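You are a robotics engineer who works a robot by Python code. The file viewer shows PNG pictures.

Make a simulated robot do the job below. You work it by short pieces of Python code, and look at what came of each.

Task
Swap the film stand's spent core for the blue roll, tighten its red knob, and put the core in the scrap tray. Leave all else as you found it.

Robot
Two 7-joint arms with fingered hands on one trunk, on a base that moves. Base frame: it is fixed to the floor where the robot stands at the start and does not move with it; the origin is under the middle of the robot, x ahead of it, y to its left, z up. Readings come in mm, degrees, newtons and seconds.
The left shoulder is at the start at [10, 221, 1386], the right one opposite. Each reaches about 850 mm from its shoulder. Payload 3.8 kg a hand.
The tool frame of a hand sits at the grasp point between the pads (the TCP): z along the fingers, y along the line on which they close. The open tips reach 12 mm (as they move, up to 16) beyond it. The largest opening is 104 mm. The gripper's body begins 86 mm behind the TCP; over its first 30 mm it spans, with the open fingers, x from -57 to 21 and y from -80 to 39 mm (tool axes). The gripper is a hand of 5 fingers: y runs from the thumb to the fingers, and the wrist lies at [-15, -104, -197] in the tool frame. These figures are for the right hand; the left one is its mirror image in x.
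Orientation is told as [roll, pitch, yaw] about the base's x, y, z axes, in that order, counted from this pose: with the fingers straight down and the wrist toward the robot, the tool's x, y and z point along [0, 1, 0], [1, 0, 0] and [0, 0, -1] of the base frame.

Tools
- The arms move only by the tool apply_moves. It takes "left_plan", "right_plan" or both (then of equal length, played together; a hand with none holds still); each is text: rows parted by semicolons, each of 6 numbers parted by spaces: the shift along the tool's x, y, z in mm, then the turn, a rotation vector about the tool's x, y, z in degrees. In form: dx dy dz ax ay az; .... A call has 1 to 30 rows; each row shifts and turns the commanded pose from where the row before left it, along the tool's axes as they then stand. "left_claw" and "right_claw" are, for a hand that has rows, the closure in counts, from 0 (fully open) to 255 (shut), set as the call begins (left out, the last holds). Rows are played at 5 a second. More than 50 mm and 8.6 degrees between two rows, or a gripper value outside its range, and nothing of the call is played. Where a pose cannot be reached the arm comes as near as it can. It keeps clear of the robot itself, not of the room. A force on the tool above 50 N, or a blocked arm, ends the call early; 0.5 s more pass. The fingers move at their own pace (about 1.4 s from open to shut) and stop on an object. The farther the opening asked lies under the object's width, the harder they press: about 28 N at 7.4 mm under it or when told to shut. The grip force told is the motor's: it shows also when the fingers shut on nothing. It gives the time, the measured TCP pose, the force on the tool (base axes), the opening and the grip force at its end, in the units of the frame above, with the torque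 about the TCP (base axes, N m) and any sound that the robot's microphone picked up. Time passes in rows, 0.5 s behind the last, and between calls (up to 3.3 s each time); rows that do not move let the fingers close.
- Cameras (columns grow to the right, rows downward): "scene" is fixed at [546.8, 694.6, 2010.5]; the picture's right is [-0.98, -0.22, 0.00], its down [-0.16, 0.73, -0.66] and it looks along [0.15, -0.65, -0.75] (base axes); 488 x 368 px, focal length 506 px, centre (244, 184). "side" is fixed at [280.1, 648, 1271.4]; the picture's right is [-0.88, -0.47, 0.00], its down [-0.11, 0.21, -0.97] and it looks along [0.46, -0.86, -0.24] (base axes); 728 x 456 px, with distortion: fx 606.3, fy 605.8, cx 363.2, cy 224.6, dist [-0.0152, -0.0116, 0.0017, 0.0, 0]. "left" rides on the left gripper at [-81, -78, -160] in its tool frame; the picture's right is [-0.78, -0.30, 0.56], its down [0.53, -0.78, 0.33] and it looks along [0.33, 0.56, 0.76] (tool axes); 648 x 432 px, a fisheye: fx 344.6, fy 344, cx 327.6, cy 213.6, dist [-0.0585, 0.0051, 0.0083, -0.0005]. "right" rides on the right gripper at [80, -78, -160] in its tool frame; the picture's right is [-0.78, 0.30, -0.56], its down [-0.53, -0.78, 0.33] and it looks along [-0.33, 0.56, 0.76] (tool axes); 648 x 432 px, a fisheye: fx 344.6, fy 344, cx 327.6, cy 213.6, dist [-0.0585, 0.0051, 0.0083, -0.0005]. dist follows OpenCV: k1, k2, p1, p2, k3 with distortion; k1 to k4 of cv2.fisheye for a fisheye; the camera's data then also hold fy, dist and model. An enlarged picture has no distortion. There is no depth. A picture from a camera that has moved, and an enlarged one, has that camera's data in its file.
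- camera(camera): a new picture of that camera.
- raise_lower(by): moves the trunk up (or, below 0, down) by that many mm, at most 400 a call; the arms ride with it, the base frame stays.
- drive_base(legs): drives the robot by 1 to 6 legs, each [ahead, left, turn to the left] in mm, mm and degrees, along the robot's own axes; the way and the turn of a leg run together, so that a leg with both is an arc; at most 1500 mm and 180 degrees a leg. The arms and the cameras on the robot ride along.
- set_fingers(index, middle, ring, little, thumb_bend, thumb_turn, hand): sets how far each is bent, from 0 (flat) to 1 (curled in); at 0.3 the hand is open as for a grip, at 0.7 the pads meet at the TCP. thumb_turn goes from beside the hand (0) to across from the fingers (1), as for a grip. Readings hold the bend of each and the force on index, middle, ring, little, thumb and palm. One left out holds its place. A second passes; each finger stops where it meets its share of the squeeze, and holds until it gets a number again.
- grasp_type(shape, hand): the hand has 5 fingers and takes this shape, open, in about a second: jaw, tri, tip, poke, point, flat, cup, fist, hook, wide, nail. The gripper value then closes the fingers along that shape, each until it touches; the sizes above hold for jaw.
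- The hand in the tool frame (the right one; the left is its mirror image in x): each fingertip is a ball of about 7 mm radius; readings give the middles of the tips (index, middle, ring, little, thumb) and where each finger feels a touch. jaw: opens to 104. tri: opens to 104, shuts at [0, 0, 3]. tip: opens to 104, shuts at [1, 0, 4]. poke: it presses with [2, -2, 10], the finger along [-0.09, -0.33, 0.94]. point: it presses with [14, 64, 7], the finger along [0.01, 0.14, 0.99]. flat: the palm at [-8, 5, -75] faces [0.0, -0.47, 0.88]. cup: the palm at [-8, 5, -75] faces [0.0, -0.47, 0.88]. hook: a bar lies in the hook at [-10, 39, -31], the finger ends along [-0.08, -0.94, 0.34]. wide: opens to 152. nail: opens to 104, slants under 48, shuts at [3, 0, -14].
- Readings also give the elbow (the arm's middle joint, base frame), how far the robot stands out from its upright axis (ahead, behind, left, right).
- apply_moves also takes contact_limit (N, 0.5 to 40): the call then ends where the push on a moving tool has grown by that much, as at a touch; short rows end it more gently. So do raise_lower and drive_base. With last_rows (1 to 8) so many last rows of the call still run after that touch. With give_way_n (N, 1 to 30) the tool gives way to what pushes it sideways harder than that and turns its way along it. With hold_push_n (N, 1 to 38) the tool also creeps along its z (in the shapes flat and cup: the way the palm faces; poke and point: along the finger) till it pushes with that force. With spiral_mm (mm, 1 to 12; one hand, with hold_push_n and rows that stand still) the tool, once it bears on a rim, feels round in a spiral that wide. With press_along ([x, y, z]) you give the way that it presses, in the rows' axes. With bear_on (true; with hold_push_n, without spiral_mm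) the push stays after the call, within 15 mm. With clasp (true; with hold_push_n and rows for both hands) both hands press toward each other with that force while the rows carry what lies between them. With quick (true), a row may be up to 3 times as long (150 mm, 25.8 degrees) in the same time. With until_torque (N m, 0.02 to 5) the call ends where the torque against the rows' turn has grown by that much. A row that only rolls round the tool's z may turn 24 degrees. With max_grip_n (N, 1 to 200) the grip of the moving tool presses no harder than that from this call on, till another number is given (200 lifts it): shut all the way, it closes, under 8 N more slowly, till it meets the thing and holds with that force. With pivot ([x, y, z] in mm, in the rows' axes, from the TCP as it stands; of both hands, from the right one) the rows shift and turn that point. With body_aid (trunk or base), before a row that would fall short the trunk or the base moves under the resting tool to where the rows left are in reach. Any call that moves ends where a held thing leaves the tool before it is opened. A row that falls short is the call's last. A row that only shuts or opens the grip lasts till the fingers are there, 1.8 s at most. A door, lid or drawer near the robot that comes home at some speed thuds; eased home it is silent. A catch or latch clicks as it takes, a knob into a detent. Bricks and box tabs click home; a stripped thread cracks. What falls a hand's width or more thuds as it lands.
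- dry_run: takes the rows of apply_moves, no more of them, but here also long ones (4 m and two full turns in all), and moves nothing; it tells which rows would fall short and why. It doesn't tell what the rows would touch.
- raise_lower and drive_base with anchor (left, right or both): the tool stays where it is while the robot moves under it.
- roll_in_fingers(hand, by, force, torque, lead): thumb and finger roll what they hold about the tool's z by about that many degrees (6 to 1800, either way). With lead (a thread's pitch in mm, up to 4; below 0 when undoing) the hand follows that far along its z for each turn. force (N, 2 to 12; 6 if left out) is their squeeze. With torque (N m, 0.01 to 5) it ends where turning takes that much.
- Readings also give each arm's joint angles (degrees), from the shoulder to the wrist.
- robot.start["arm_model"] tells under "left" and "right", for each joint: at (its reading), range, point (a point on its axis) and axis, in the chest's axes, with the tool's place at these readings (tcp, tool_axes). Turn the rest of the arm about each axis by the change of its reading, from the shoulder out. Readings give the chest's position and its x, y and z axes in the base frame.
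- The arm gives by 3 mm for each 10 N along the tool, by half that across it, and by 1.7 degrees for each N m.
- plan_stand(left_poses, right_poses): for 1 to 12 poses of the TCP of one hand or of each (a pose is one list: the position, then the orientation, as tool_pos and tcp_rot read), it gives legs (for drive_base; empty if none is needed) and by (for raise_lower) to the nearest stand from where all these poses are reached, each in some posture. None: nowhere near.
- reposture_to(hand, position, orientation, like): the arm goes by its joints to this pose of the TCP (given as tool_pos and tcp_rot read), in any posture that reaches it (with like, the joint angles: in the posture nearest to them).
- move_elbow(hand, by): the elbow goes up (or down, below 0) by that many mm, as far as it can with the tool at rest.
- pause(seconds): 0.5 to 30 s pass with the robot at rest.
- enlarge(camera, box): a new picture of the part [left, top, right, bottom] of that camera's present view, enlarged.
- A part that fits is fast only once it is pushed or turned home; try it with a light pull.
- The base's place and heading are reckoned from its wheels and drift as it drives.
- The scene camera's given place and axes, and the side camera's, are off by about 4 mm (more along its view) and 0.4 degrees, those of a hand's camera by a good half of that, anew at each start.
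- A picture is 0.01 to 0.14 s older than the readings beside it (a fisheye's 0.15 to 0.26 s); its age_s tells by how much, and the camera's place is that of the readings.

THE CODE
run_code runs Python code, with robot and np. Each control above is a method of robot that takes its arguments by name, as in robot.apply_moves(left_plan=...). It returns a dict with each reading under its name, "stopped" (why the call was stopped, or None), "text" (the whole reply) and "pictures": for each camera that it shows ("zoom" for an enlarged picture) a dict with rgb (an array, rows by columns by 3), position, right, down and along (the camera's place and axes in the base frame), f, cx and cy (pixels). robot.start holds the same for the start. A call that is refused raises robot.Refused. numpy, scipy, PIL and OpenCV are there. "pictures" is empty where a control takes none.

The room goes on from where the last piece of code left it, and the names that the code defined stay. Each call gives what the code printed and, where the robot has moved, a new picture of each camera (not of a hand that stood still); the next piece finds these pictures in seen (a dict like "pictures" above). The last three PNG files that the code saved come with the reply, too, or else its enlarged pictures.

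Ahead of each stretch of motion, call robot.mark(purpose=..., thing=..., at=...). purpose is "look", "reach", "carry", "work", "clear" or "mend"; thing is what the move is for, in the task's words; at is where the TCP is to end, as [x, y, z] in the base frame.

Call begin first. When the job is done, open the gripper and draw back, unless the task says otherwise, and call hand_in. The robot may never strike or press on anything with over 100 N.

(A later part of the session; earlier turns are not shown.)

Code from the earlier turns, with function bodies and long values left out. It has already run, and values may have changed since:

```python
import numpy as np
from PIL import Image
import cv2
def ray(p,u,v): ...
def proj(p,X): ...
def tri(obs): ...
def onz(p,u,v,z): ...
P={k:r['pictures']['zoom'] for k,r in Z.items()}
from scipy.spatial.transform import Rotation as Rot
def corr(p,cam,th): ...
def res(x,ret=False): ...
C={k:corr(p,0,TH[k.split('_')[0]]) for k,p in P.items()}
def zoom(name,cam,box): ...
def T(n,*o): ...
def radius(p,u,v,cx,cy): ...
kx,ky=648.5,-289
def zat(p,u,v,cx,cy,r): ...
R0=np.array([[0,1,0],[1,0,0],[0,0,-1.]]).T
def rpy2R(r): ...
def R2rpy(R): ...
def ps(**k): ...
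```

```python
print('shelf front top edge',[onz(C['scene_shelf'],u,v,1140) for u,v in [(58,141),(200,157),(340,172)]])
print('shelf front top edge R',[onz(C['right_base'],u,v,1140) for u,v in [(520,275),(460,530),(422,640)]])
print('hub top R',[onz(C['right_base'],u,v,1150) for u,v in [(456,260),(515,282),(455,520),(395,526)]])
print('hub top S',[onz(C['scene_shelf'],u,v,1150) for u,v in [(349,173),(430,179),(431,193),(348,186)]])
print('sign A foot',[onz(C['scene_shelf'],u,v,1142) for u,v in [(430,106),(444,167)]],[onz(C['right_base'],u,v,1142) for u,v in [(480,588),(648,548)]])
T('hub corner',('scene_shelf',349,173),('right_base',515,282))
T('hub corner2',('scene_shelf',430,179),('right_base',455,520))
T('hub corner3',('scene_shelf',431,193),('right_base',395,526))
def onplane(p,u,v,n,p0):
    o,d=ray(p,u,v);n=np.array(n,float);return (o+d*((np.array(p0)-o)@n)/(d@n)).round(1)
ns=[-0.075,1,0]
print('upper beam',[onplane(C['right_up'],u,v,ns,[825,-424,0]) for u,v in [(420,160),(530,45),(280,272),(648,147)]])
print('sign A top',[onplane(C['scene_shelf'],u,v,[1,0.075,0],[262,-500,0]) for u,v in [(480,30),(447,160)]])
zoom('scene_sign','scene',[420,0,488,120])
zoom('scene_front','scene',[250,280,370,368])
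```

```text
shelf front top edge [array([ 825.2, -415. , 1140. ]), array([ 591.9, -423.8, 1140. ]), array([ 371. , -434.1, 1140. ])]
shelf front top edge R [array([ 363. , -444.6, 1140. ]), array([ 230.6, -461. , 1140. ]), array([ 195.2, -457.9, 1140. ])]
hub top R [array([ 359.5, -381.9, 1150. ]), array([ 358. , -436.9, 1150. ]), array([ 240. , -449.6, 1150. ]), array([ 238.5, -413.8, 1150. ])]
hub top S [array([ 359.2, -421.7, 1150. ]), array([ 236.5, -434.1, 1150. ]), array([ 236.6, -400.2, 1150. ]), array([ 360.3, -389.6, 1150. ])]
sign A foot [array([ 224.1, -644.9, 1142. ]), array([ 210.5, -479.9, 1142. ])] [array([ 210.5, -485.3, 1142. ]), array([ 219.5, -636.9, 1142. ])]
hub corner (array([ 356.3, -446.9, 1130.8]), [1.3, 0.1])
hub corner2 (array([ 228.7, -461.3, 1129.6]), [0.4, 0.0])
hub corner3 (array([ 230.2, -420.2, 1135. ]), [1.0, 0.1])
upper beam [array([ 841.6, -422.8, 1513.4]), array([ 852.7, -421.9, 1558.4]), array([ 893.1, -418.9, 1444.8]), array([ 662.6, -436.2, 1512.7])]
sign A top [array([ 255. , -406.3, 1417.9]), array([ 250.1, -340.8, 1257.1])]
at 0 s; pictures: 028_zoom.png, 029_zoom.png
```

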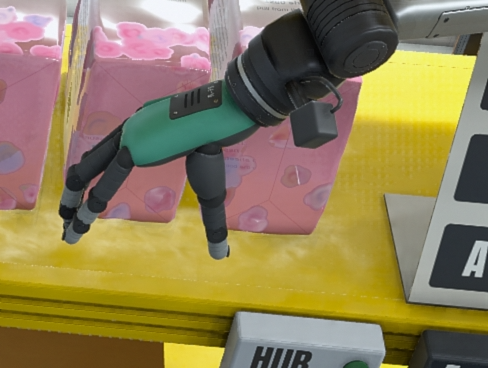

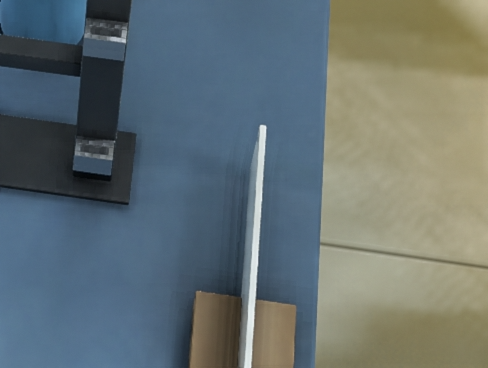

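```python
print('signA edge',[onplane(C['scene_sign'],u,v,[1,0.075,0],[210,-480,0]) for u,v in [(408,303),(450,150),(486,15)]])
print('table sign',onplane(C['scene_front'],262,126,[1,0.075,0],[500,100,0]),onplane(C['left_base'],209,174,[1,0.075,0],[500,100,0]),onz(C['scene_front'],245,296,815))
AM=robot.start['arm_model']
def fk(h,q):
    m=AM[h];R=np.eye(3);t=np.zeros(3);pts=[];axs=[]
    for i in range(7):
        a=np.array(m['axis'][i]);p=np.array(m['point'][i])
        pts.append(R@p+t);axs.append(R@a)
        Ri=Rot.from_rotvec(a/np.linalg.norm(a)*np.radians(q[i]-m['at'][i])).as_matrix()
        t=R@(p-Ri@p)+t;R=R@Ri
    return R@np.array(m['tcp'])+t,R@np.array(m['tool_axes']).T,np.array(pts),np.array(axs)
def Rz(a): return Rot.from_euler('z',a,degrees=True).as_matrix()
def chest(bx,by,hd,dz=0): return np.array([bx,by,1385+dz])+Rz(hd)@[-31.5,1,0],Rz(hd)
def ik(h,pos,R,ch,q0,it=100,elb=None):
    cp,cR=ch;pos=cR.T@(np.array(pos,float)-cp);R=cR.T@R;q=np.array(q0,float);rg=np.array(AM[h]['range'])
    for _ in range(it):
        p,Rc,pts,axs=fk(h,q)
        e=np.r_[pos-p,200*Rot.from_matrix(R@Rc.T).as_rotvec()]
        J=np.r_[np.cross(axs,p-pts).T,200*axs.T]
        dq=J.T@np.linalg.solve(J@J.T+100*np.eye(6),e)
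        if elb is not None:
            Je=np.zeros((3,7));Je[:,:3]=np.cross(axs[:3],pts[3]-pts[:3]).T
            N=np.eye(7)-np.linalg.pinv(J)@J
            dq+=N@(Je.T@(cR.T@(np.array(elb)-cp)-pts[3]))*4e-6
        elif np.linalg.norm(e)<.05:break
        dq=np.degrees(dq);dq*=min(1,12/(abs(dq).max()+1e-9))
        q=np.clip(q+dq,rg[:,0]+2,rg[:,1]-2)
    p,Rc,pts,axs=fk(h,q)
    return q,np.linalg.norm(np.r_[pos-p,200*Rot.from_matrix(R@Rc.T).as_rotvec()]),pts@cR.T+cp
def show(h,pos,R,ch,q0,elb=None,tag=''):
    q,e,pts=ik(h,pos,R,ch,q0,elb=elb);print(tag,h[0],'err %.1f'%e,q.round(),'elbow',pts[3].round(),'wrist',pts[5].round());return q
def sideR(az,pitch=0):  # right hand, tool x up
    z=Rz(az)@[1,0,0];x=np.array([0,0,1.]);return np.c_[x,np.cross(z,x),z]
qL0=AM['left']['at'];qR0=AM['right']['at']
for st in [(170,30,-25),(200,40,-15),(220,20,0)]:
    ch=chest(*st);print(st)
    q=qR0
    for y in (-60,0,60,100): q=show('right',[648,-289,1045],rpy2R([0,0,y]),ch,q,elb=[200,-250,1100],tag='knob %d'%y)
    q=qL0
    for p,y in (([660,-8,975],-10),([660,-8,1230],-20),([650,-289,1230],-55),([650,-289,990],-55),([590,-150,975],-40)): q=show('left',p,rpy2R([0,0,y]),ch,q,elb=[400,300,1250],tag=str(p))
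```

```text
signA edge [array([ 210.1, -481.1, 1140.2]), array([ 213.3, -524. , 1267.9]), array([ 216.1, -560.8, 1369.2])]
table sign [506.   19.4 767. ] [502.5  67.2 863.3] [503.2 159.2 815. ]
(170, 30, -25)
knob -60 r err 264.2 [-64. 145.  63.  94.  57. -76. 116.] elbow [ 235. -404. 1485.] wrist [ 537. -285. 1427.]
knob 0 r err 197.0 [-64. 145.  56.  93.  63. -32.  54.] elbow [ 235. -406. 1481.] wrist [ 535. -308. 1389.]
knob 60 r err 235.9 [-64. 145.  54.  69. 152. -45. -78.] elbow [ 235. -406. 1481.] wrist [ 560. -433. 1437.]
knob 100 r err 302.9 [ -64.  145.   55.   53.  156.  -75. -113.] elbow [ 235. -406. 1481.] wrist [ 547. -512. 1486.]
[660, -8, 975] l err 0.0 [ 27.  42. -53. 108.  12. -76.  70.] elbow [ 458.  338. 1187.] wrist [ 560.   25. 1172.]
[660, -8, 1230] l err 0.0 [  41.   33.  -27.  122.   31. -109.   43.] elbow [ 503.  285. 1215.] wrist [ 567.   42. 1427.]
[650, -289, 1230] l err 0.0 [ 69.   2. -51.  71.  40. -82.  21.] elbow [ 519.   96. 1298.] wrist [ 602. -195. 1427.]
[650, -289, 990] l err 0.0 [ 53.   2. -64.  58.  33. -53.  22.] elbow [ 484.  111. 1220.] wrist [ 602. -195. 1187.]
[590, -150, 975] l err 0.0 [ 38.  28. -66. 100.  17. -68.  51.] elbow [ 478.  255. 1178.] wrist [ 520.  -71. 1172.]
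(200, 40, -15)
knob -60 r err 182.0 [-64. 142.  57. 103.  55. -77. 121.] elbow [ 328. -389. 1478.] wrist [ 581. -206. 1374.]
knob 0 r err 144.8 [-64. 126.  51. 106.  53. -35.  61.] elbow [ 268. -436. 1453.] wrist [ 550. -306. 1343.]
knob 60 r err 160.0 [-64. 133.  50.  83. 145. -40. -74.] elbow [ 294. -419. 1462.] wrist [ 610. -387. 1376.]
knob 100 r err 194.3 [ -64.  145.   48.   62.  156.  -70. -113.] elbow [ 339. -380. 1478.] wrist [ 664. -399. 1425.]
[660, -8, 975] l err 0.0 [ 37.  32. -66. 104.  12. -77.  70.] elbow [ 461.  339. 1184.] wrist [ 560.   25. 1172.]
[660, -8, 1230] l err 0.0 [  46.   21.  -36.  118.   26. -110.   42.] elbow [ 499.  280. 1210.] wrist [ 567.   42. 1427.]
[650, -289, 1230] l err 0.0 [ 71. -13. -52.  62.  38. -79.  19.] elbow [ 502.   96. 1309.] wrist [ 602. -195. 1427.]
[650, -289, 990] l err 0.0 [ 55. -13. -69.  46.  35. -49.  19.] elbow [ 469.  102. 1236.] wrist [ 602. -195. 1187.]
[590, -150, 975] l err 0.0 [ 43.  17. -75.  95.  18. -67.  51.] elbow [ 476.  255. 1181.] wrist [ 520.  -71. 1172.]
(220, 20, 0)
knob -60 r err 122.2 [-64. 121.  50. 118.  51. -83. 129.] elbow [ 391. -437. 1444.] wrist [ 593. -206. 1326.]
knob 0 r err 53.0 [-64. 101.  42. 121.  41. -42.  67.] elbow [ 307. -482. 1399.] wrist [ 553. -304. 1273.]
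knob 60 r err 67.8 [-64. 106.  44. 100. 127. -37. -61.] elbow [ 326. -476. 1409.] wrist [ 620. -387. 1290.]
knob 100 r err 113.3 [ -64.  119.   46.   84.  144.  -63. -104.] elbow [ 381. -445. 1437.] wrist [ 690. -389. 1339.]
[660, -8, 975] l err 0.0 [ 51.  23. -83.  99.  18. -72.  71.] elbow [ 446.  332. 1211.] wrist [ 560.   25. 1172.]
[660, -8, 1230] l err 0.0 [  53.   13.  -47.  112.   31. -104.   40.] elbow [ 473.  287. 1229.] wrist [ 567.   42. 1427.]
[650, -289, 1230] l err 39.2 [ 77. -21. -63.  56.  50. -73.  17.] elbow [ 487.  113. 1337.] wrist [ 624. -174. 1422.]
[650, -289, 990] l err 69.0 [ 59. -21. -83.  38.  48. -44.  15.] elbow [ 454.  110. 1253.] wrist [ 631. -155. 1170.]
[590, -150, 975] l err 0.0 [ 52.   7. -88.  91.  24. -62.  51.] elbow [ 460.  251. 1205.] wrist [ 520.  -71. 1172.]
at 0 s; pictures: none, as the robot has not moved
```

```python
LP=[[660,-8,975,0,0,-10],[660,-8,1230,0,0,-20],[650,-289,1240,0,0,-55],[650,-289,990,0,0,-55],[590,-150,975,0,0,-40]]
RP=[[648,-289,1045,0,0,y] for y in(-30,0,60)]
ps(left_poses=LP,right_poses=RP)
ps(left_poses=LP)
qRd=[40,20,-30,100,20,-90,30]
for st in [(170,40,-25),(190,40,-25),(170,30,-30)]:
    ch=chest(*st);print(st)
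    q=qRd
    for y in (-60,-30,0,30,60,100): q=show('right',[648,-289,1045],rpy2R([0,0,y]),ch,q,elb=[250,-330,1150],tag='knob %d'%y)
    q=show('right',[450,-300,1060],rpy2R([0,0,0]),ch,qRd,elb=[50,-350,1150],tag='aside')
    q=show('right',[590,-150,930],sideR(10),ch,[20,10,0,70,0,0,-60],elb=[200,-250,1100],tag='side')
    q=qL0
    for p,y in (([660,-8,975],-10),([650,-289,1240],-55),([650,-289,990],-55),([650,-289,990],-75)): q=show('left',p,rpy2R([0,0,y]),ch,q,elb=[400,300,1250],tag=str(p))
```

```text
{'stopped': None, 'text': 'legs: [[225.0, -75.0, 0.0], [0.0, 0.0, -15.0]]\nby: 0.0', 'legs': [[225.0, -75.0, 0.0], [0.0, 0.0, -15.0]], 'by': 0.0}
{'stopped': None, 'text': 'legs: [[150.0, -150.0, 0.0], [0.0, 0.0, -15.0]]\nby: 0.0', 'legs': [[150.0, -150.0, 0.0], [0.0, 0.0, -15.0]], 'by': 0.0}
(170, 40, -25)
knob -60 r err 0.0 [ 45.  12. -48.  78.   4. -93.  73.] elbow [ 268. -291. 1195.] wrist [ 583. -206. 1242.]
knob -30 r err 0.0 [ 39.  18. -41.  86.  13. -78.  43.] elbow [ 233. -310. 1179.] wrist [ 550. -250. 1242.]
knob 0 r err 0.0 [ 36.  18. -32.  84.  31. -70.   5.] elbow [ 222. -312. 1173.] wrist [ 544. -304. 1242.]
knob 30 r err 0.0 [ 41.  15. -26.  72.  50. -74. -36.] elbow [ 244. -309. 1187.] wrist [ 565. -354. 1242.]
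knob 60 r err 0.0 [ 52.  10. -26.  50.  61. -85. -72.] elbow [ 291. -302. 1230.] wrist [ 609. -387. 1242.]
knob 100 r err 24.4 [  76.   -3.  -33.    4.   62.  -96. -121.] elbow [ 358. -257. 1337.] wrist [ 651. -379. 1250.]
aside r err 0.0 [ -0.  40. -11. 128.  37. -75.   8.] elbow [  33. -341. 1158.] wrist [ 346. -315. 1257.]
side r err 0.0 [ 25.  13. -88.  63. 110.  74.  36.] elbow [ 182. -247. 1122.] wrist [378. -81. 915.]
[660, -8, 975] l err 0.0 [ 28.  40. -54. 107.  12. -77.  70.] elbow [ 460.  338. 1184.] wrist [ 560.   25. 1172.]
[650, -289, 1240] l err 0.0 [ 70.  -1. -49.  68.  39. -82.  20.] elbow [ 515.   94. 1306.] wrist [ 602. -195. 1437.]
[650, -289, 990] l err 0.0 [ 54.  -1. -63.  54.  33. -52.  21.] elbow [ 480.  109. 1224.] wrist [ 602. -195. 1187.]
[650, -289, 990] l err 0.0 [ 56.  -1. -61.  47.  54. -49. -12.] elbow [ 485.  104. 1235.] wrist [ 637. -184. 1187.]
(190, 40, -25)
knob -60 r err 0.0 [ 42.  14. -48.  84.   3. -95.  74.] elbow [ 272. -298. 1186.] wrist [ 583. -206. 1242.]
knob -30 r err 0.0 [ 36.  20. -40.  91.  13. -80.  44.] elbow [ 235. -315. 1171.] wrist [ 550. -250. 1242.]
knob 0 r err 0.0 [ 33.  21. -31.  89.  31. -71.   5.] elbow [ 224. -317. 1166.] wrist [ 544. -304. 1242.]
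knob 30 r err 0.0 [ 37.  18. -25.  78.  51. -75. -34.] elbow [ 245. -314. 1177.] wrist [ 565. -354. 1242.]
knob 60 r err 0.0 [ 48.  13. -25.  59.  62. -87. -69.] elbow [ 290. -309. 1212.] wrist [ 609. -387. 1242.]
knob 100 r err 10.3 [  70.    1.  -34.   16.   65.  -99. -116.] elbow [ 365. -274. 1308.] wrist [ 669. -385. 1246.]
aside r err 0.0 [ -6.  41.  -7. 131.  38. -74.   8.] elbow [  31. -337. 1161.] wrist [ 346. -315. 1257.]
side r err 0.0 [ 22.  15. -86.  67. 107.  75.  35.] elbow [ 183. -253. 1117.] wrist [378. -81. 915.]
[660, -8, 975] l err 0.0 [ 23.  39. -50. 110.   8. -80.  68.] elbow [ 463.  340. 1170.] wrist [ 560.   25. 1172.]
[650, -289, 1240] l err 0.0 [ 68.  -2. -48.  72.  36. -85.  22.] elbow [ 528.   92. 1293.] wrist [ 602. -195. 1437.]
[650, -289, 990] l err 0.0 [ 50.  -0. -61.  59.  28. -55.  23.] elbow [ 492.  114. 1210.] wrist [ 602. -195. 1187.]
[650, -289, 990] l err 0.0 [ 52.  -0. -59.  53.  47. -52.  -8.] elbow [ 498.  113. 1219.] wrist [ 637. -184. 1187.]
(170, 30, -30)
knob -60 r err 0.0 [ 48.   5. -52.  72.   4. -91.  73.] elbow [ 265. -284. 1204.] wrist [ 583. -206. 1242.]
knob -30 r err 0.0 [ 43.  12. -46.  81.  13. -76.  43.] elbow [ 230. -305. 1186.] wrist [ 550. -250. 1242.]
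knob 0 r err 0.0 [ 40.  13. -37.  79.  31. -68.   4.] elbow [ 220. -308. 1180.] wrist [ 544. -304. 1242.]
knob 30 r err 0.0 [ 45.   9. -30.  66.  50. -73. -37.] elbow [ 243. -304. 1196.] wrist [ 565. -354. 1242.]
knob 60 r err 0.0 [ 57.   3. -29.  40.  61. -83. -75.] elbow [ 293. -294. 1250.] wrist [ 609. -387. 1242.]
knob 100 r err 35.9 [  70.   -5.  -34.   17.   61.  -97. -115.] elbow [ 330. -270. 1310.] wrist [ 637. -374. 1252.]
aside r err 0.0 [  8.  38. -21. 125.  36. -75.   8.] elbow [  34. -343. 1155.] wrist [ 346. -315. 1257.]
side r err 0.0 [ 28.   8. -94.  59. 112.  73.  37.] elbow [ 180. -240. 1125.] wrist [378. -81. 915.]
[660, -8, 975] l err 0.0 [ 18.  44. -43. 112.  10. -78.  69.] elbow [ 459.  338. 1179.] wrist [ 560.   25. 1172.]
[650, -289, 1240] l err 0.0 [ 67.   7. -47.  77.  39. -86.  23.] elbow [ 536.   93. 1291.] wrist [ 602. -195. 1437.]
[650, -289, 990] l err 0.0 [ 49.   8. -59.  65.  30. -56.  24.] elbow [ 496.  116. 1205.] wrist [ 602. -195. 1187.]
[650, -289, 990] l err 0.0 [ 51.   8. -57.  59.  49. -52.  -7.] elbow [ 503.  115. 1214.] wrist [ 637. -184. 1187.]
at 0 s; pictures: scene, side
```

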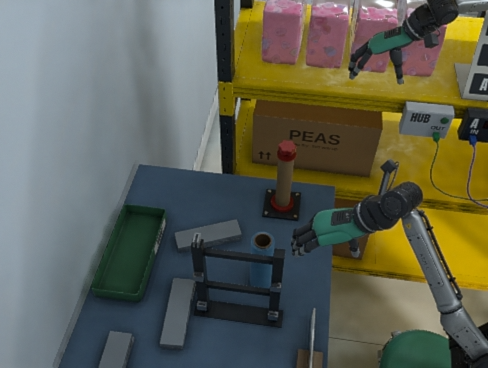

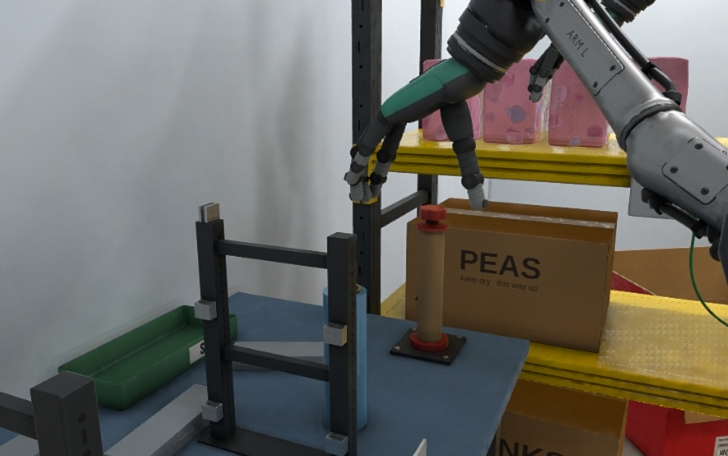

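```python
KEYS=['tool_pos','tcp_rot','ft_force','moment','width','grip_force','joint angles','elbow']
S=robot.start
def rep(r,hs=('left','right'),extra=()):
    global S;S=r
    print('t',r.get('clock'),'stopped:',r['stopped'],'| base',r.get('robot x, y, heading'),'chest',r.get('chest position'))
    for h in hs: print(' ',h,{k:np.array(r[h+'_'+k]).tolist() for k in KEYS+list(extra) if h+'_'+k in r})
    known=set(robot.start.keys())
    for k in r:
        if k not in known: print('  +',k,r[k])
    return r
def pose(h): return np.array(S[h+'_tool_pos'],float),rpy2R(S[h+'_tcp_rot'])
robot.mark(purpose='reach',thing='red knob',at=[648,-289,1045])
r=rep(robot.drive_base(legs=[[178,76,-25]],anchor='right'))
print(r['text'])
```

```text
t 6.6 stopped: stopped in leg 1: the robot was blocked (the scanner: something stands in an arm's way); the commanded pose is now the measured one | base [134.2, 33.6, -18.0] chest [100.0, 42.9, 1384.8]
  left {'tool_pos': [643.7, -39.6, 1154.5], 'tcp_rot': [0.0, 0.1, -18.0], 'ft_force': [-0.2, 0.1, -0.3], 'moment': [0.01, 0.03, -0.04], 'width': 103.5, 'grip_force': 0.0, 'joint angles': [38.3, 18.4, -34.2, 107.3, 16.0, -97.6, 37.5], 'elbow': [412.2, 253.6, 1176.9]}
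  right {'tool_pos': [447.9, -390.9, 1239.3], 'tcp_rot': [-0.1, 0.2, -0.6], 'ft_force': [0.9, 0.7, -0.5], 'moment': [0.0, 0.0, -0.02], 'width': 103.7, 'grip_force': 0.1, 'joint angles': [-8.0, 103.3, 11.6, 121.2, 90.9, -50.8, 20.2], 'elbow': [20.9, -458.7, 1453.7]}
  + the right forearm leant on something, up to 13 N 
  + stops so far 1
  + stopped in leg 1 the robot was blocked (the scanner: something stands in an arm's way); the commanded pose is now the measured one
clock: 6.6
left_tool_pos: [643.7, -39.6, 1154.5]
left_tcp_rot: [0.0, 0.1, -18.0]
left_ft_force: [-0.2, 0.1, -0.3]
left_moment: [0.01, 0.03, -0.04]
left_width: 103.5
left_grip_force: 0.0
left_shape: jaw
left_bend: [0.3, 0.3, 0.3, 0.3, 0.3, 0.97]
left_finger forces: [0.0, 0.1, 0.1, 0.1, 0.1, 0.0]
left_fingertips: [[-5.8, 57.8, 3.2], [10.1, 58.9, 3.6], [27.6, 60.5, 0.9], [42.9, 56.8, -19.0], [0.1, -59.4, 1.7]]
left_joint angles: [38.3, 18.4, -34.2, 107.3, 16.0, -97.6, 37.5]
left_elbow: [412.2, 253.6, 1176.9]
right_tool_pos: [447.9, -390.9, 1239.3]
right_tcp_rot: [-0.1, 0.2, -0.6]
right_ft_force: [0.9, 0.7, -0.5]
right_moment: [0.0, 0.0, -0.02]
right_width: 103.7
right_grip_force: 0.1
right_shape: jaw
right_bend: [0.3, 0.3, 0.3, 0.3, 0.3, 0.97]
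right_finger forces: [0.1, 0.1, 0.1, 0.2, 0.0, 0.0]
right_fingertips: [[6.2, 58.1, 2.9], [-10.8, 58.8, 5.0], [-27.7, 59.4, 0.0], [-42.6, 57.1, -18.3], [-0.7, -58.8, 2.2]]
right_joint angles: [-8.0, 103.3, 11.6, 121.2, 90.9, -50.8, 20.2]
right_elbow: [20.9, -458.7, 1453.7]
the right forearm leant on something, up to 13 N
trunk travel left (down, up): [-456.0, 0.0]
robot x, y, heading: [134.2, 33.6, -18.0]
stands out: [588.0, 390.0, 367.0, 578.0]
chest position: [100.0, 42.9, 1384.8]
chest axes: [[0.9508, -0.3098, 0.0003], [0.3098, 0.9508, 0.0002], [-0.0003, -0.0001, 1.0]]
stops so far: 1
stopped in leg 1: the robot was blocked (the scanner: something stands in an arm's way); the commanded pose is now the measured one
at 7 s; pictures: scene, right, left, side
```

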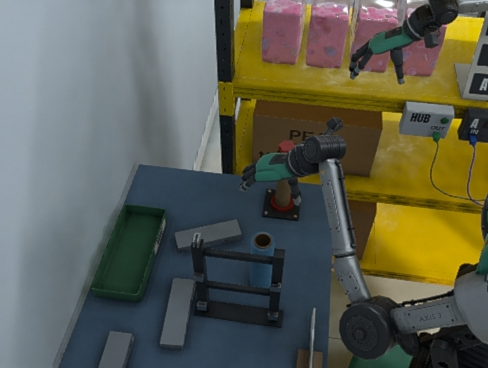

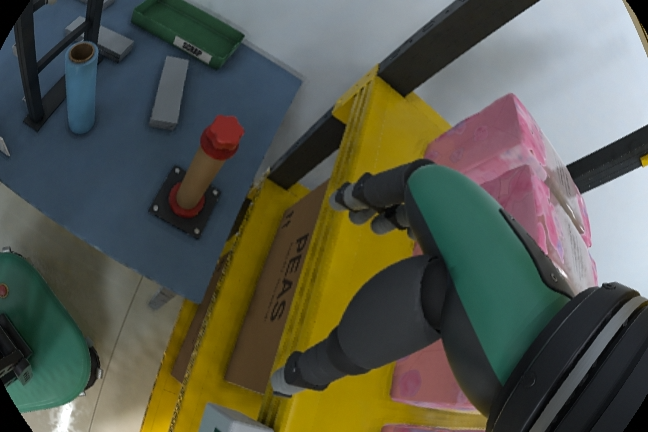

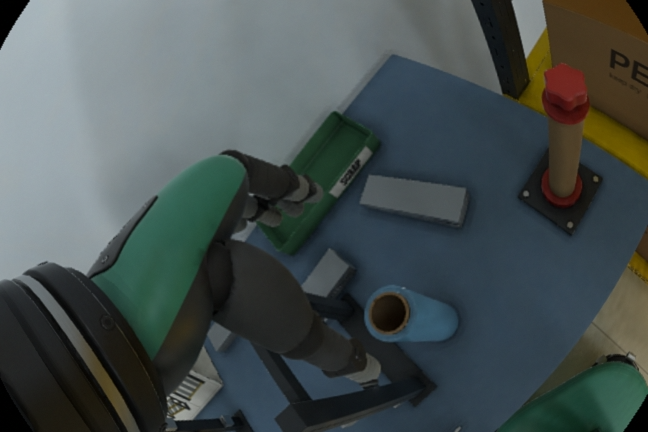

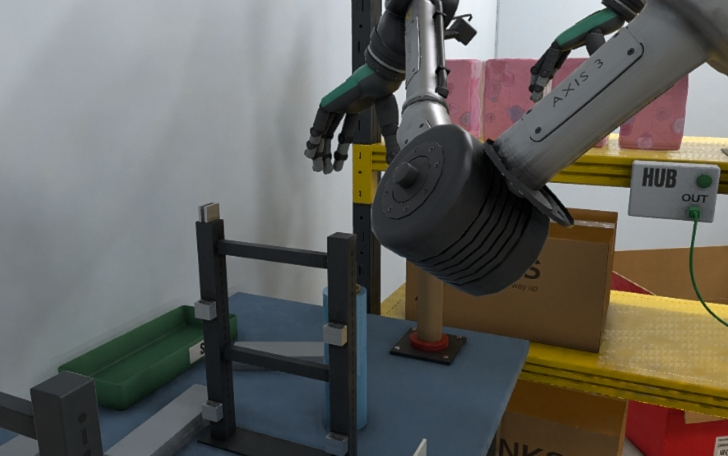

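```python
def chnow(): return np.array(S['chest position'],float),np.array(S['chest axes'],float).T
ch=chnow();q0=np.array(S['right_joint angles'])
p,Rc,pts_,_=fk('right',q0);print('model',(ch[1]@p+ch[0]).round(1),(pts_@ch[1].T+ch[0]).round())
tgt=[625,-238,1130];Rt=rpy2R([0,0,25])
q1=show('right',tgt,Rt,ch,qRd,elb=[200,-280,1150])
for s in np.linspace(0,1,11):
    q=q0+(q1-q0)*s;p,Rc,pts_,_=fk('right',q);W=pts_@ch[1].T+ch[0];Rw=ch[1]@Rc;pw=ch[1]@p+ch[0]
    print(round(s,1),'tcp',pw.round(),R2rpy(Rw).round(),'elbow',W[3].round(),'wrist',W[5].round(),'cam',(pw+Rw@[80,-78,-160]).round())
print(seen['left']['position'])
```

```text
model [ 447.  -390.1 1240.1] [[  91. -114. 1385.]
 [  69. -180. 1385.]
 [  46. -262. 1405.]
 [  19. -460. 1453.]
 [ 128. -461. 1453.]
 [ 343. -404. 1437.]
 [ 376. -404. 1393.]]
 r err 0.0 [ 38.  10. -15.  89.  35. -88. -21.] elbow [ 246. -282. 1174.] wrist [ 537. -296. 1327.]
0.0 tcp [ 447. -390. 1240.] [-0.  0. -1.] elbow [  19. -460. 1453.] wrist [ 343. -404. 1437.] cam [ 370. -309. 1400.]
0.1 tcp [ 450. -427. 1236.] [-1. -3. -3.] elbow [   8. -466. 1408.] wrist [ 336. -435. 1428.] cam [ 368. -342. 1391.]
0.2 tcp [ 453. -454. 1223.] [-0. -4. -4.] elbow [   8. -465. 1362.] wrist [ 333. -459. 1412.] cam [ 369. -367. 1376.]
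0.3 tcp [ 460. -470. 1203.] [ 0. -5. -5.] elbow [  17. -460. 1316.] wrist [ 337. -475. 1390.] cam [ 374. -383. 1355.]
0.4 tcp [ 472. -473. 1179.] [ 1. -5. -4.] elbow [  35. -449. 1274.] wrist [ 349. -482. 1366.] cam [ 385. -389. 1332.]
0.5 tcp [ 490. -463. 1154.] [ 2. -5. -3.] elbow [  61. -433. 1237.] wrist [ 369. -478. 1342.] cam [ 402. -383. 1310.]
0.6 tcp [ 514. -439. 1133.] [ 2. -4.  1.] elbow [  93. -411. 1207.] wrist [ 397. -463. 1322.] cam [ 425. -367. 1291.]
0.7 tcp [ 542. -403. 1118.] [ 3. -3.  5.] elbow [ 130. -385. 1185.] wrist [ 431. -437. 1309.] cam [ 450. -338. 1277.]
0.8 tcp [ 572. -356. 1111.] [ 3. -2. 11.] elbow [ 169. -355. 1172.] wrist [ 467. -400. 1304.] cam [ 477. -300. 1272.]
0.9 tcp [ 600. -300. 1115.] [ 2. -1. 17.] elbow [ 209. -320. 1168.] wrist [ 504. -353. 1310.] cam [ 501. -253. 1277.]
1.0 tcp [ 625. -238. 1130.] [-0.  0. 25.] elbow [ 246. -282. 1174.] wrist [ 537. -296. 1327.] cam [ 520. -198. 1290.]
[ 544.3  -93.5 1313.9]
at 7 s; pictures: none, as the robot has not moved
```

```python
def jpath(h,q0,q1,ch,n=11,pr=True):
    out=[]
    for s in np.linspace(0,1,n):
        q=q0+(q1-q0)*s;p,Rc,pts_,_=fk(h,q);W=pts_@ch[1].T+ch[0];Rw=ch[1]@Rc;pw=ch[1]@p+ch[0]
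        out.append((pw,W[3],W[5]))
        if pr:print(round(s,1),'tcp',pw.round(),R2rpy(Rw).round(),'elbow',W[3].round(),'wrist',W[5].round(),'cam',(pw+Rw@[80 if h=='right' else -81,-78,-160]).round())
    return np.array(out)
for tgt,yaw in (([625,-238,1150],25),([600,-238,1200],25),([560,-238,1200],0),([520,-250,1239],15)):
  for ez in (1150,1250,1320,1400):
    q1,e,W=ik('right',tgt,rpy2R([0,0,yaw]),ch,qRd,elb=[220,-450,ez],it=200)
    o=jpath('right',q0,q1,ch,21,False);i=o[:,0,1].argmin()
    print(tgt,yaw,ez,round(e,1),q1.round(),'elbow',W[3].round(),'tcp most right',o[i,0].round(),'min z',o[:,0,2].min().round(),'elbow max z',o[:,1,2].max().round(),'wrist ymin',o[:,2,1].min().round())
```

```text
[625, -238, 1150] 25 1150 0.0 [ 50.  29. -38.  89.  56. -77.  -7.] elbow [ 236. -367. 1232.] tcp most right [ 465. -453. 1192.] min z 1134.0 elbow max z 1453.0 wrist ymin -476.0
[625, -238, 1150] 25 1250 0.0 [ 60.  37. -55.  89.  67. -67.  -2.] elbow [ 232. -399. 1278.] tcp most right [ 460. -445. 1200.] min z 1139.0 elbow max z 1453.0 wrist ymin -473.0
[625, -238, 1150] 25 1320 0.0 [ 74.  42. -74.  89.  77. -58.   2.] elbow [ 231. -417. 1327.] tcp most right [ 457. -435. 1207.] min z 1143.0 elbow max z 1453.0 wrist ymin -471.0
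[625, -238, 1150] 25 1400 0.0 [  94.   43. -101.   89.   90.  -44.    4.] elbow [ 236. -421. 1395.] tcp most right [ 455. -422. 1212.] min z 1145.0 elbow max z 1453.0 wrist ymin -466.0
[600, -238, 1200] 25 1150 0.0 [ 50.  30. -32.  97.  57. -86.  -4.] elbow [ 235. -371. 1236.] tcp most right [ 454. -441. 1212.] min z 1172.0 elbow max z 1453.0 wrist ymin -463.0
[600, -238, 1200] 25 1250 0.0 [ 59.  39. -47.  97.  66. -76.   1.] elbow [ 225. -405. 1278.] tcp most right [ 455. -435. 1213.] min z 1177.0 elbow max z 1453.0 wrist ymin -461.0
[600, -238, 1200] 25 1320 0.0 [ 72.  45. -65.  97.  76. -67.   4.] elbow [ 218. -426. 1327.] tcp most right [ 452. -428. 1219.] min z 1183.0 elbow max z 1453.0 wrist ymin -460.0
[600, -238, 1200] 25 1400 0.0 [ 94.  48. -93.  97.  89. -53.   7.] elbow [ 213. -435. 1399.] tcp most right [ 451. -418. 1222.] min z 1188.0 elbow max z 1453.0 wrist ymin -457.0
[560, -238, 1200] 0 1150 0.0 [ 44.  33. -32. 113.  41. -93.  26.] elbow [ 208. -378. 1219.] tcp most right [ 441. -423. 1209.] min z 1167.0 elbow max z 1453.0 wrist ymin -433.0
[560, -238, 1200] 0 1250 0.0 [ 54.  43. -46. 113.  50. -85.  34.] elbow [ 200. -415. 1268.] tcp most right [ 441. -419. 1212.] min z 1174.0 elbow max z 1453.0 wrist ymin -432.0
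[560, -238, 1200] 0 1320 0.0 [ 68.  50. -63. 113.  57. -76.  40.] elbow [ 194. -438. 1321.] tcp most right [ 441. -415. 1220.] min z 1181.0 elbow max z 1453.0 wrist ymin -432.0
[560, -238, 1200] 0 1400 0.0 [ 95.  53. -93. 113.  66. -63.  48.] elbow [ 190. -447. 1399.] tcp most right [ 445. -410. 1221.] min z 1190.0 elbow max z 1453.0 wrist ymin -433.0
[520, -250, 1239] 15 1150 0.0 [ 41.  34. -20. 117.  53. -98.   9.] elbow [ 196. -383. 1216.] tcp most right [ 437. -412. 1223.] min z 1202.0 elbow max z 1453.0 wrist ymin -427.0
[520, -250, 1239] 15 1250 0.0 [ 47.  45. -31. 117.  61. -89.  15.] elbow [ 179. -420. 1256.] tcp most right [ 438. -408. 1225.] min z 1208.0 elbow max z 1453.0 wrist ymin -426.0
[520, -250, 1239] 15 1320 0.0 [ 59.  54. -45. 117.  69. -79.  20.] elbow [ 163. -446. 1306.] tcp most right [ 439. -407. 1231.] min z 1214.0 elbow max z 1453.0 wrist ymin -426.0
[520, -250, 1239] 15 1400 0.0 [ 89.  63. -80. 117.  79. -64.  24.] elbow [ 146. -463. 1387.] tcp most right [ 441. -405. 1233.] min z 1222.0 elbow max z 1453.0 wrist ymin -428.0
at 7 s; pictures: none, as the robot has not moved
```

```python
tgt=[570,-245,1200];yaw=15
q1,e,W=ik('right',tgt,rpy2R([0,0,yaw]),ch,qRd,elb=[220,-400,1130],it=200)
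o=jpath('right',q0,q1,ch,11);print(q1.round())
assert o[:,0,1].min()>-440 and o[:,0,2].min()>1155
robot.mark(purpose='reach',thing='red knob',at=tgt)
r=rep(robot.reposture_to(hand='right',position=tgt,orientation=[0,0,yaw],like=[float(v) for v in q1.round(1)]))
```

```text
0.0 tcp [ 447. -390. 1240.] [-0.  0. -1.] elbow [  19. -460. 1453.] wrist [ 343. -404. 1437.] cam [ 370. -309. 1400.]
0.1 tcp [ 444. -413. 1233.] [ 0. -1. -3.] elbow [   9. -465. 1416.] wrist [ 335. -424. 1429.] cam [ 367. -330. 1392.]
0.2 tcp [ 443. -427. 1222.] [ 1. -1. -4.] elbow [   7. -466. 1377.] wrist [ 333. -437. 1416.] cam [ 367. -344. 1381.]
0.3 tcp [ 447. -432. 1208.] [ 2. -2. -5.] elbow [  14. -464. 1339.] wrist [ 336. -444. 1402.] cam [ 371. -350. 1369.]
0.4 tcp [ 456. -427. 1194.] [ 3. -1. -4.] elbow [  28. -458. 1303.] wrist [ 346. -444. 1388.] cam [ 380. -349. 1356.]
0.5 tcp [ 470. -414. 1182.] [ 4. -1. -3.] elbow [  49. -449. 1271.] wrist [ 361. -436. 1375.] cam [ 393. -340. 1345.]
0.6 tcp [ 488. -393. 1173.] [ 4. -1. -1.] elbow [  76. -436. 1243.] wrist [ 381. -421. 1367.] cam [ 409. -323. 1337.]
0.7 tcp [ 509. -364. 1170.] [ 4. -0.  2.] elbow [ 108. -420. 1222.] wrist [ 404. -398. 1364.] cam [ 427. -299. 1334.]
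0.8 tcp [ 531. -329. 1173.] [ 4. -0.  6.] elbow [ 144. -400. 1207.] wrist [ 429. -367. 1368.] cam [ 445. -268. 1337.]
0.9 tcp [ 552. -289. 1183.] [ 2. -0. 10.] elbow [ 181. -377. 1199.] wrist [ 453. -330. 1379.] cam [ 462. -231. 1346.]
1.0 tcp [ 570. -245. 1200.] [ 0.  0. 15.] elbow [ 218. -351. 1199.] wrist [ 473. -287. 1397.] cam [ 474. -188. 1360.]
[ 40.  26. -23. 107.  45. -94.   3.]
t 9.2 stopped: None | base [134.2, 33.6, -18.0] chest [101.7, 42.4, 1385.7]
  left {'tool_pos': [643.4, -41.7, 1154.7], 'tcp_rot': [0.0, 0.1, -18.0], 'ft_force': [0.4, -0.1, -0.3], 'moment': [0.01, 0.01, 0.0], 'width': 103.5, 'grip_force': 0.2, 'joint angles': [38.2, 18.4, -34.2, 107.3, 15.9, -97.5, 37.5], 'elbow': [416.4, 253.6, 1179.9]}
  right {'tool_pos': [570.3, -244.9, 1199.4], 'tcp_rot': [0.0, 0.2, 15.2], 'ft_force': [0.0, 0.5, 0.0], 'moment': [-0.02, 0.0, -0.02], 'width': 103.7, 'grip_force': 0.1, 'joint angles': [48.6, 38.6, -36.3, 107.1, 55.6, -83.6, 11.3], 'elbow': [205.3, -401.2, 1246.5]}
  + the right forearm leant on something, up to 10 N 
  + stops so far 1
at 9 s; pictures: scene, right, side
```

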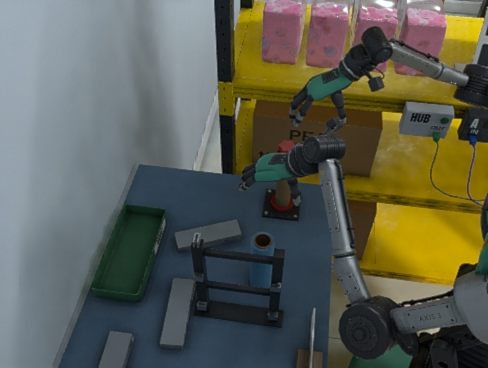

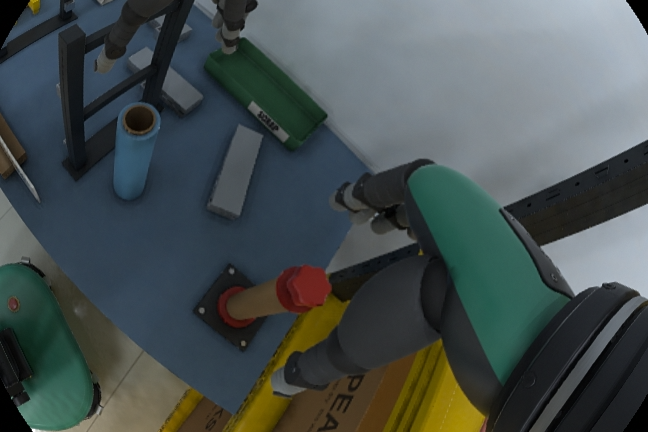

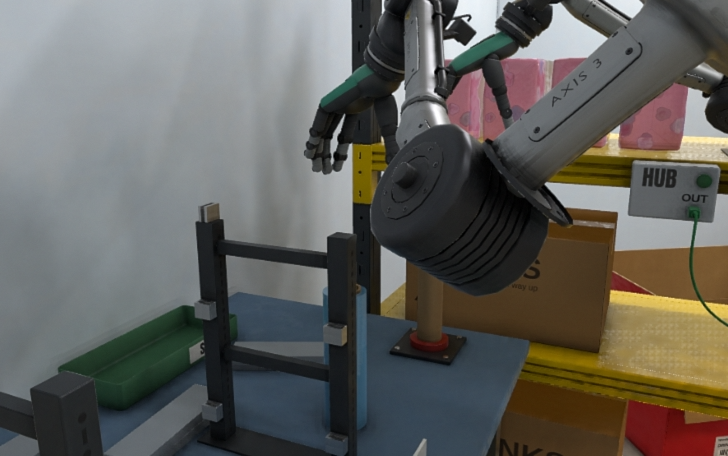

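```python
zoom('scene_sign2','scene',[420,0,488,120])
zoom('side_sign2','side',[600,20,728,230])
a=robot.start['pictures']['scene']['rgb'];b=seen['scene']['rgb']
im=np.hstack([cv2.resize(x[0:150,380:488],None,fx=5,fy=5,interpolation=cv2.INTER_CUBIC) for x in (a,b)])
Image.fromarray(im).save('cmp.png')
Image.fromarray(P['scene_sign2']['rgb']).save('a.png');Image.fromarray(P['side_sign2']['rgb']).save('b.png')
```

```text
at 9 s; pictures: cmp.png, a.png, b.png
```

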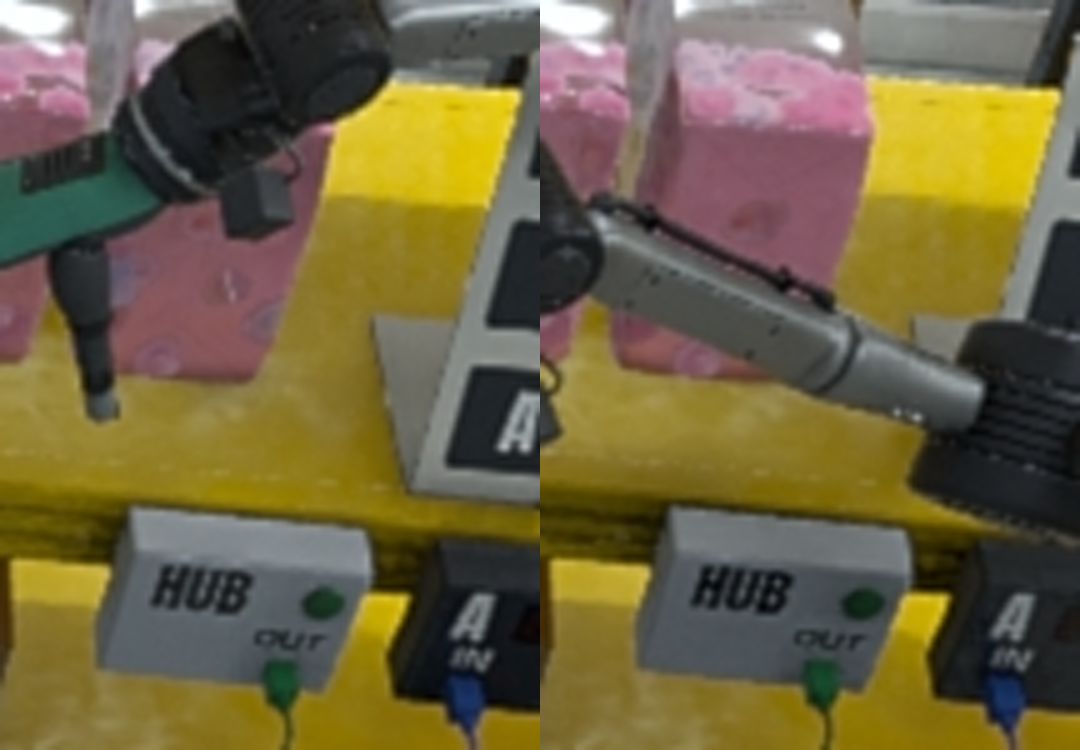

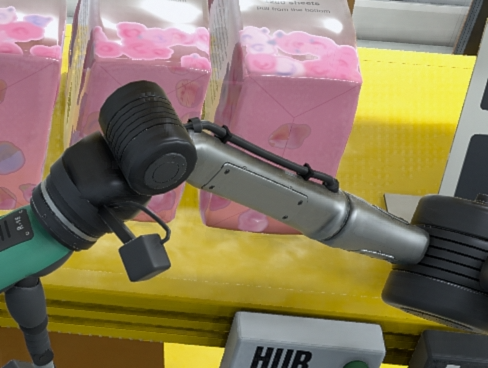

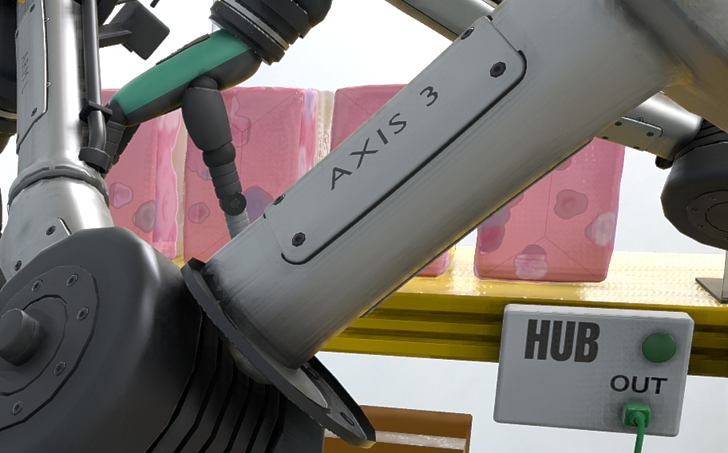

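```python
robot.mark(purpose='mend',thing='red knob',at=[570,-245,1200])
r=rep(robot.move_elbow(hand='right',by=-75),hs=('right',))
if r['stopped'] is None and not any('leant' in k for k in r):
    robot.mark(purpose='reach',thing='red knob',at=[588,-282,1200])
    r=rep(robot.drive_base(legs=[[49,42,-8]]))
```

```text
t 10.6 stopped: None | base [134.2, 33.6, -18.0] chest [101.1, 43.8, 1384.5]
  right {'tool_pos': [570.2, -245.1, 1199.8], 'tcp_rot': [0.1, 0.1, 15.1], 'ft_force': [0.0, -0.3, -0.6], 'moment': [0.05, -0.01, 0.0], 'width': 103.7, 'grip_force': 0.0, 'joint angles': [35.7, 11.9, -11.5, 107.1, 32.0, -101.9, -7.5], 'elbow': [234.9, -290.1, 1169.1]}
  + stops so far 1
t 12.2 stopped: None | base [186.3, 51.7, -26.3] chest [164.9, 66.4, 1384.7]
  left {'tool_pos': [689.8, -94.7, 1153.8], 'tcp_rot': [0.0, 0.1, -26.4], 'ft_force': [0.1, 1.4, 0.0], 'moment': [0.02, 0.04, 0.02], 'width': 103.5, 'grip_force': 0.0, 'joint angles': [38.3, 18.4, -34.2, 107.3, 16.0, -97.6, 37.5], 'elbow': [506.3, 229.7, 1178.9]}
  right {'tool_pos': [587.0, -286.7, 1198.6], 'tcp_rot': [0.1, 0.0, 6.6], 'ft_force': [0.8, 0.0, 0.4], 'moment': [-0.01, -0.03, -0.04], 'width': 103.7, 'grip_force': 0.0, 'joint angles': [35.8, 12.0, -11.6, 107.1, 32.0, -101.9, -7.4], 'elbow': [248.1, -284.9, 1169.7]}
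  + stops so far 1
at 12 s; pictures: scene, right, left, side
```

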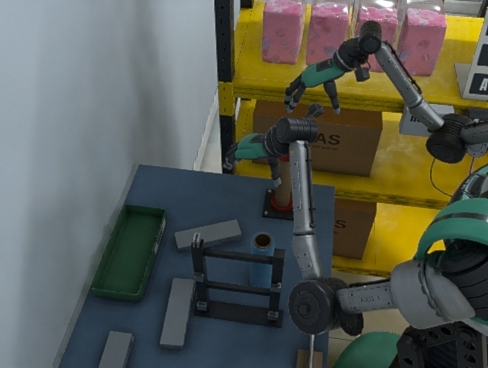

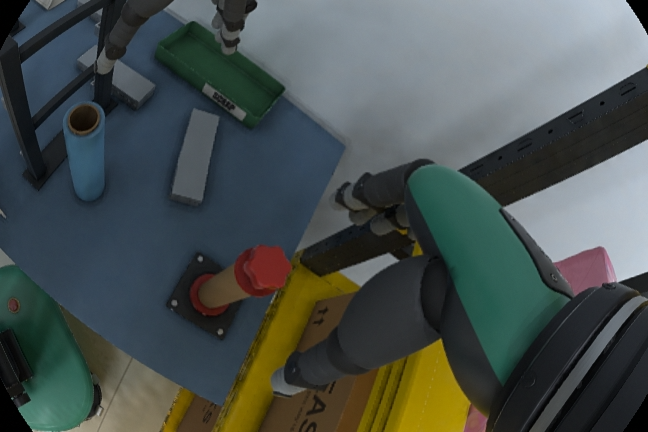

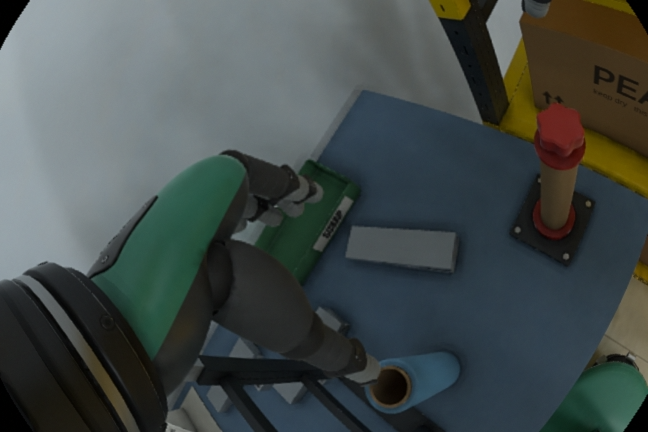

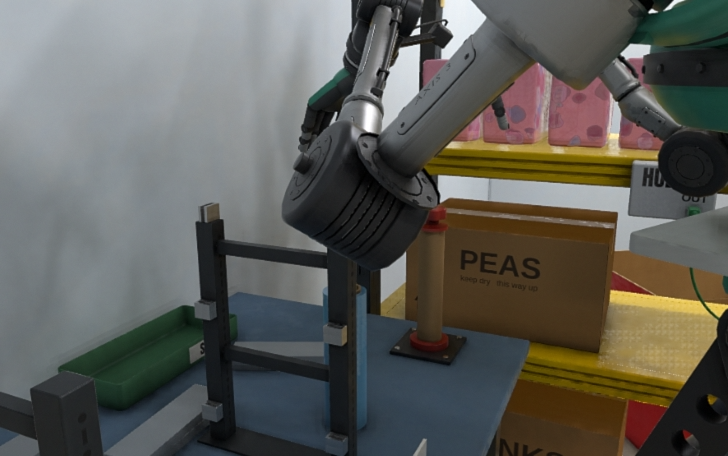

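```python
zoom('right_s2','right',[160,230,300,350])
zoom('left_s2','left',[495,95,625,275])
zoom('right_r2','right',[50,90,140,210])
print('pred bolts R',proj(C['right_s2'],[[603.4,-248.4,806.8],[691.8,-242.4,807.3],[609.3,-337.3,807.7],[697.6,-330.8,807.4],[647.9,-288.7,1054.1]]).round())
print('pred bolts L',proj(C['left_s2'],[[603.4,-248.4,806.8],[691.8,-242.4,807.3],[609.3,-337.3,807.7],[697.6,-330.8,807.4],[647.9,-288.7,1054.1]]).round())
print(proj(C['right_r2'],[659.5,-8,999.4]))
```

```text
pred bolts R [[103. 341.]
 [234. 147.]
 [308. 449.]
 [414. 255.]
 [516. 156.]]
pred bolts L [[240. 557.]
 [ 55. 479.]
 [334. 405.]
 [137. 347.]
 [223. 184.]]
[[282.808179   203.39911855]]
at 12 s; pictures: 042_zoom.png, 043_zoom.png, 044_zoom.png
```

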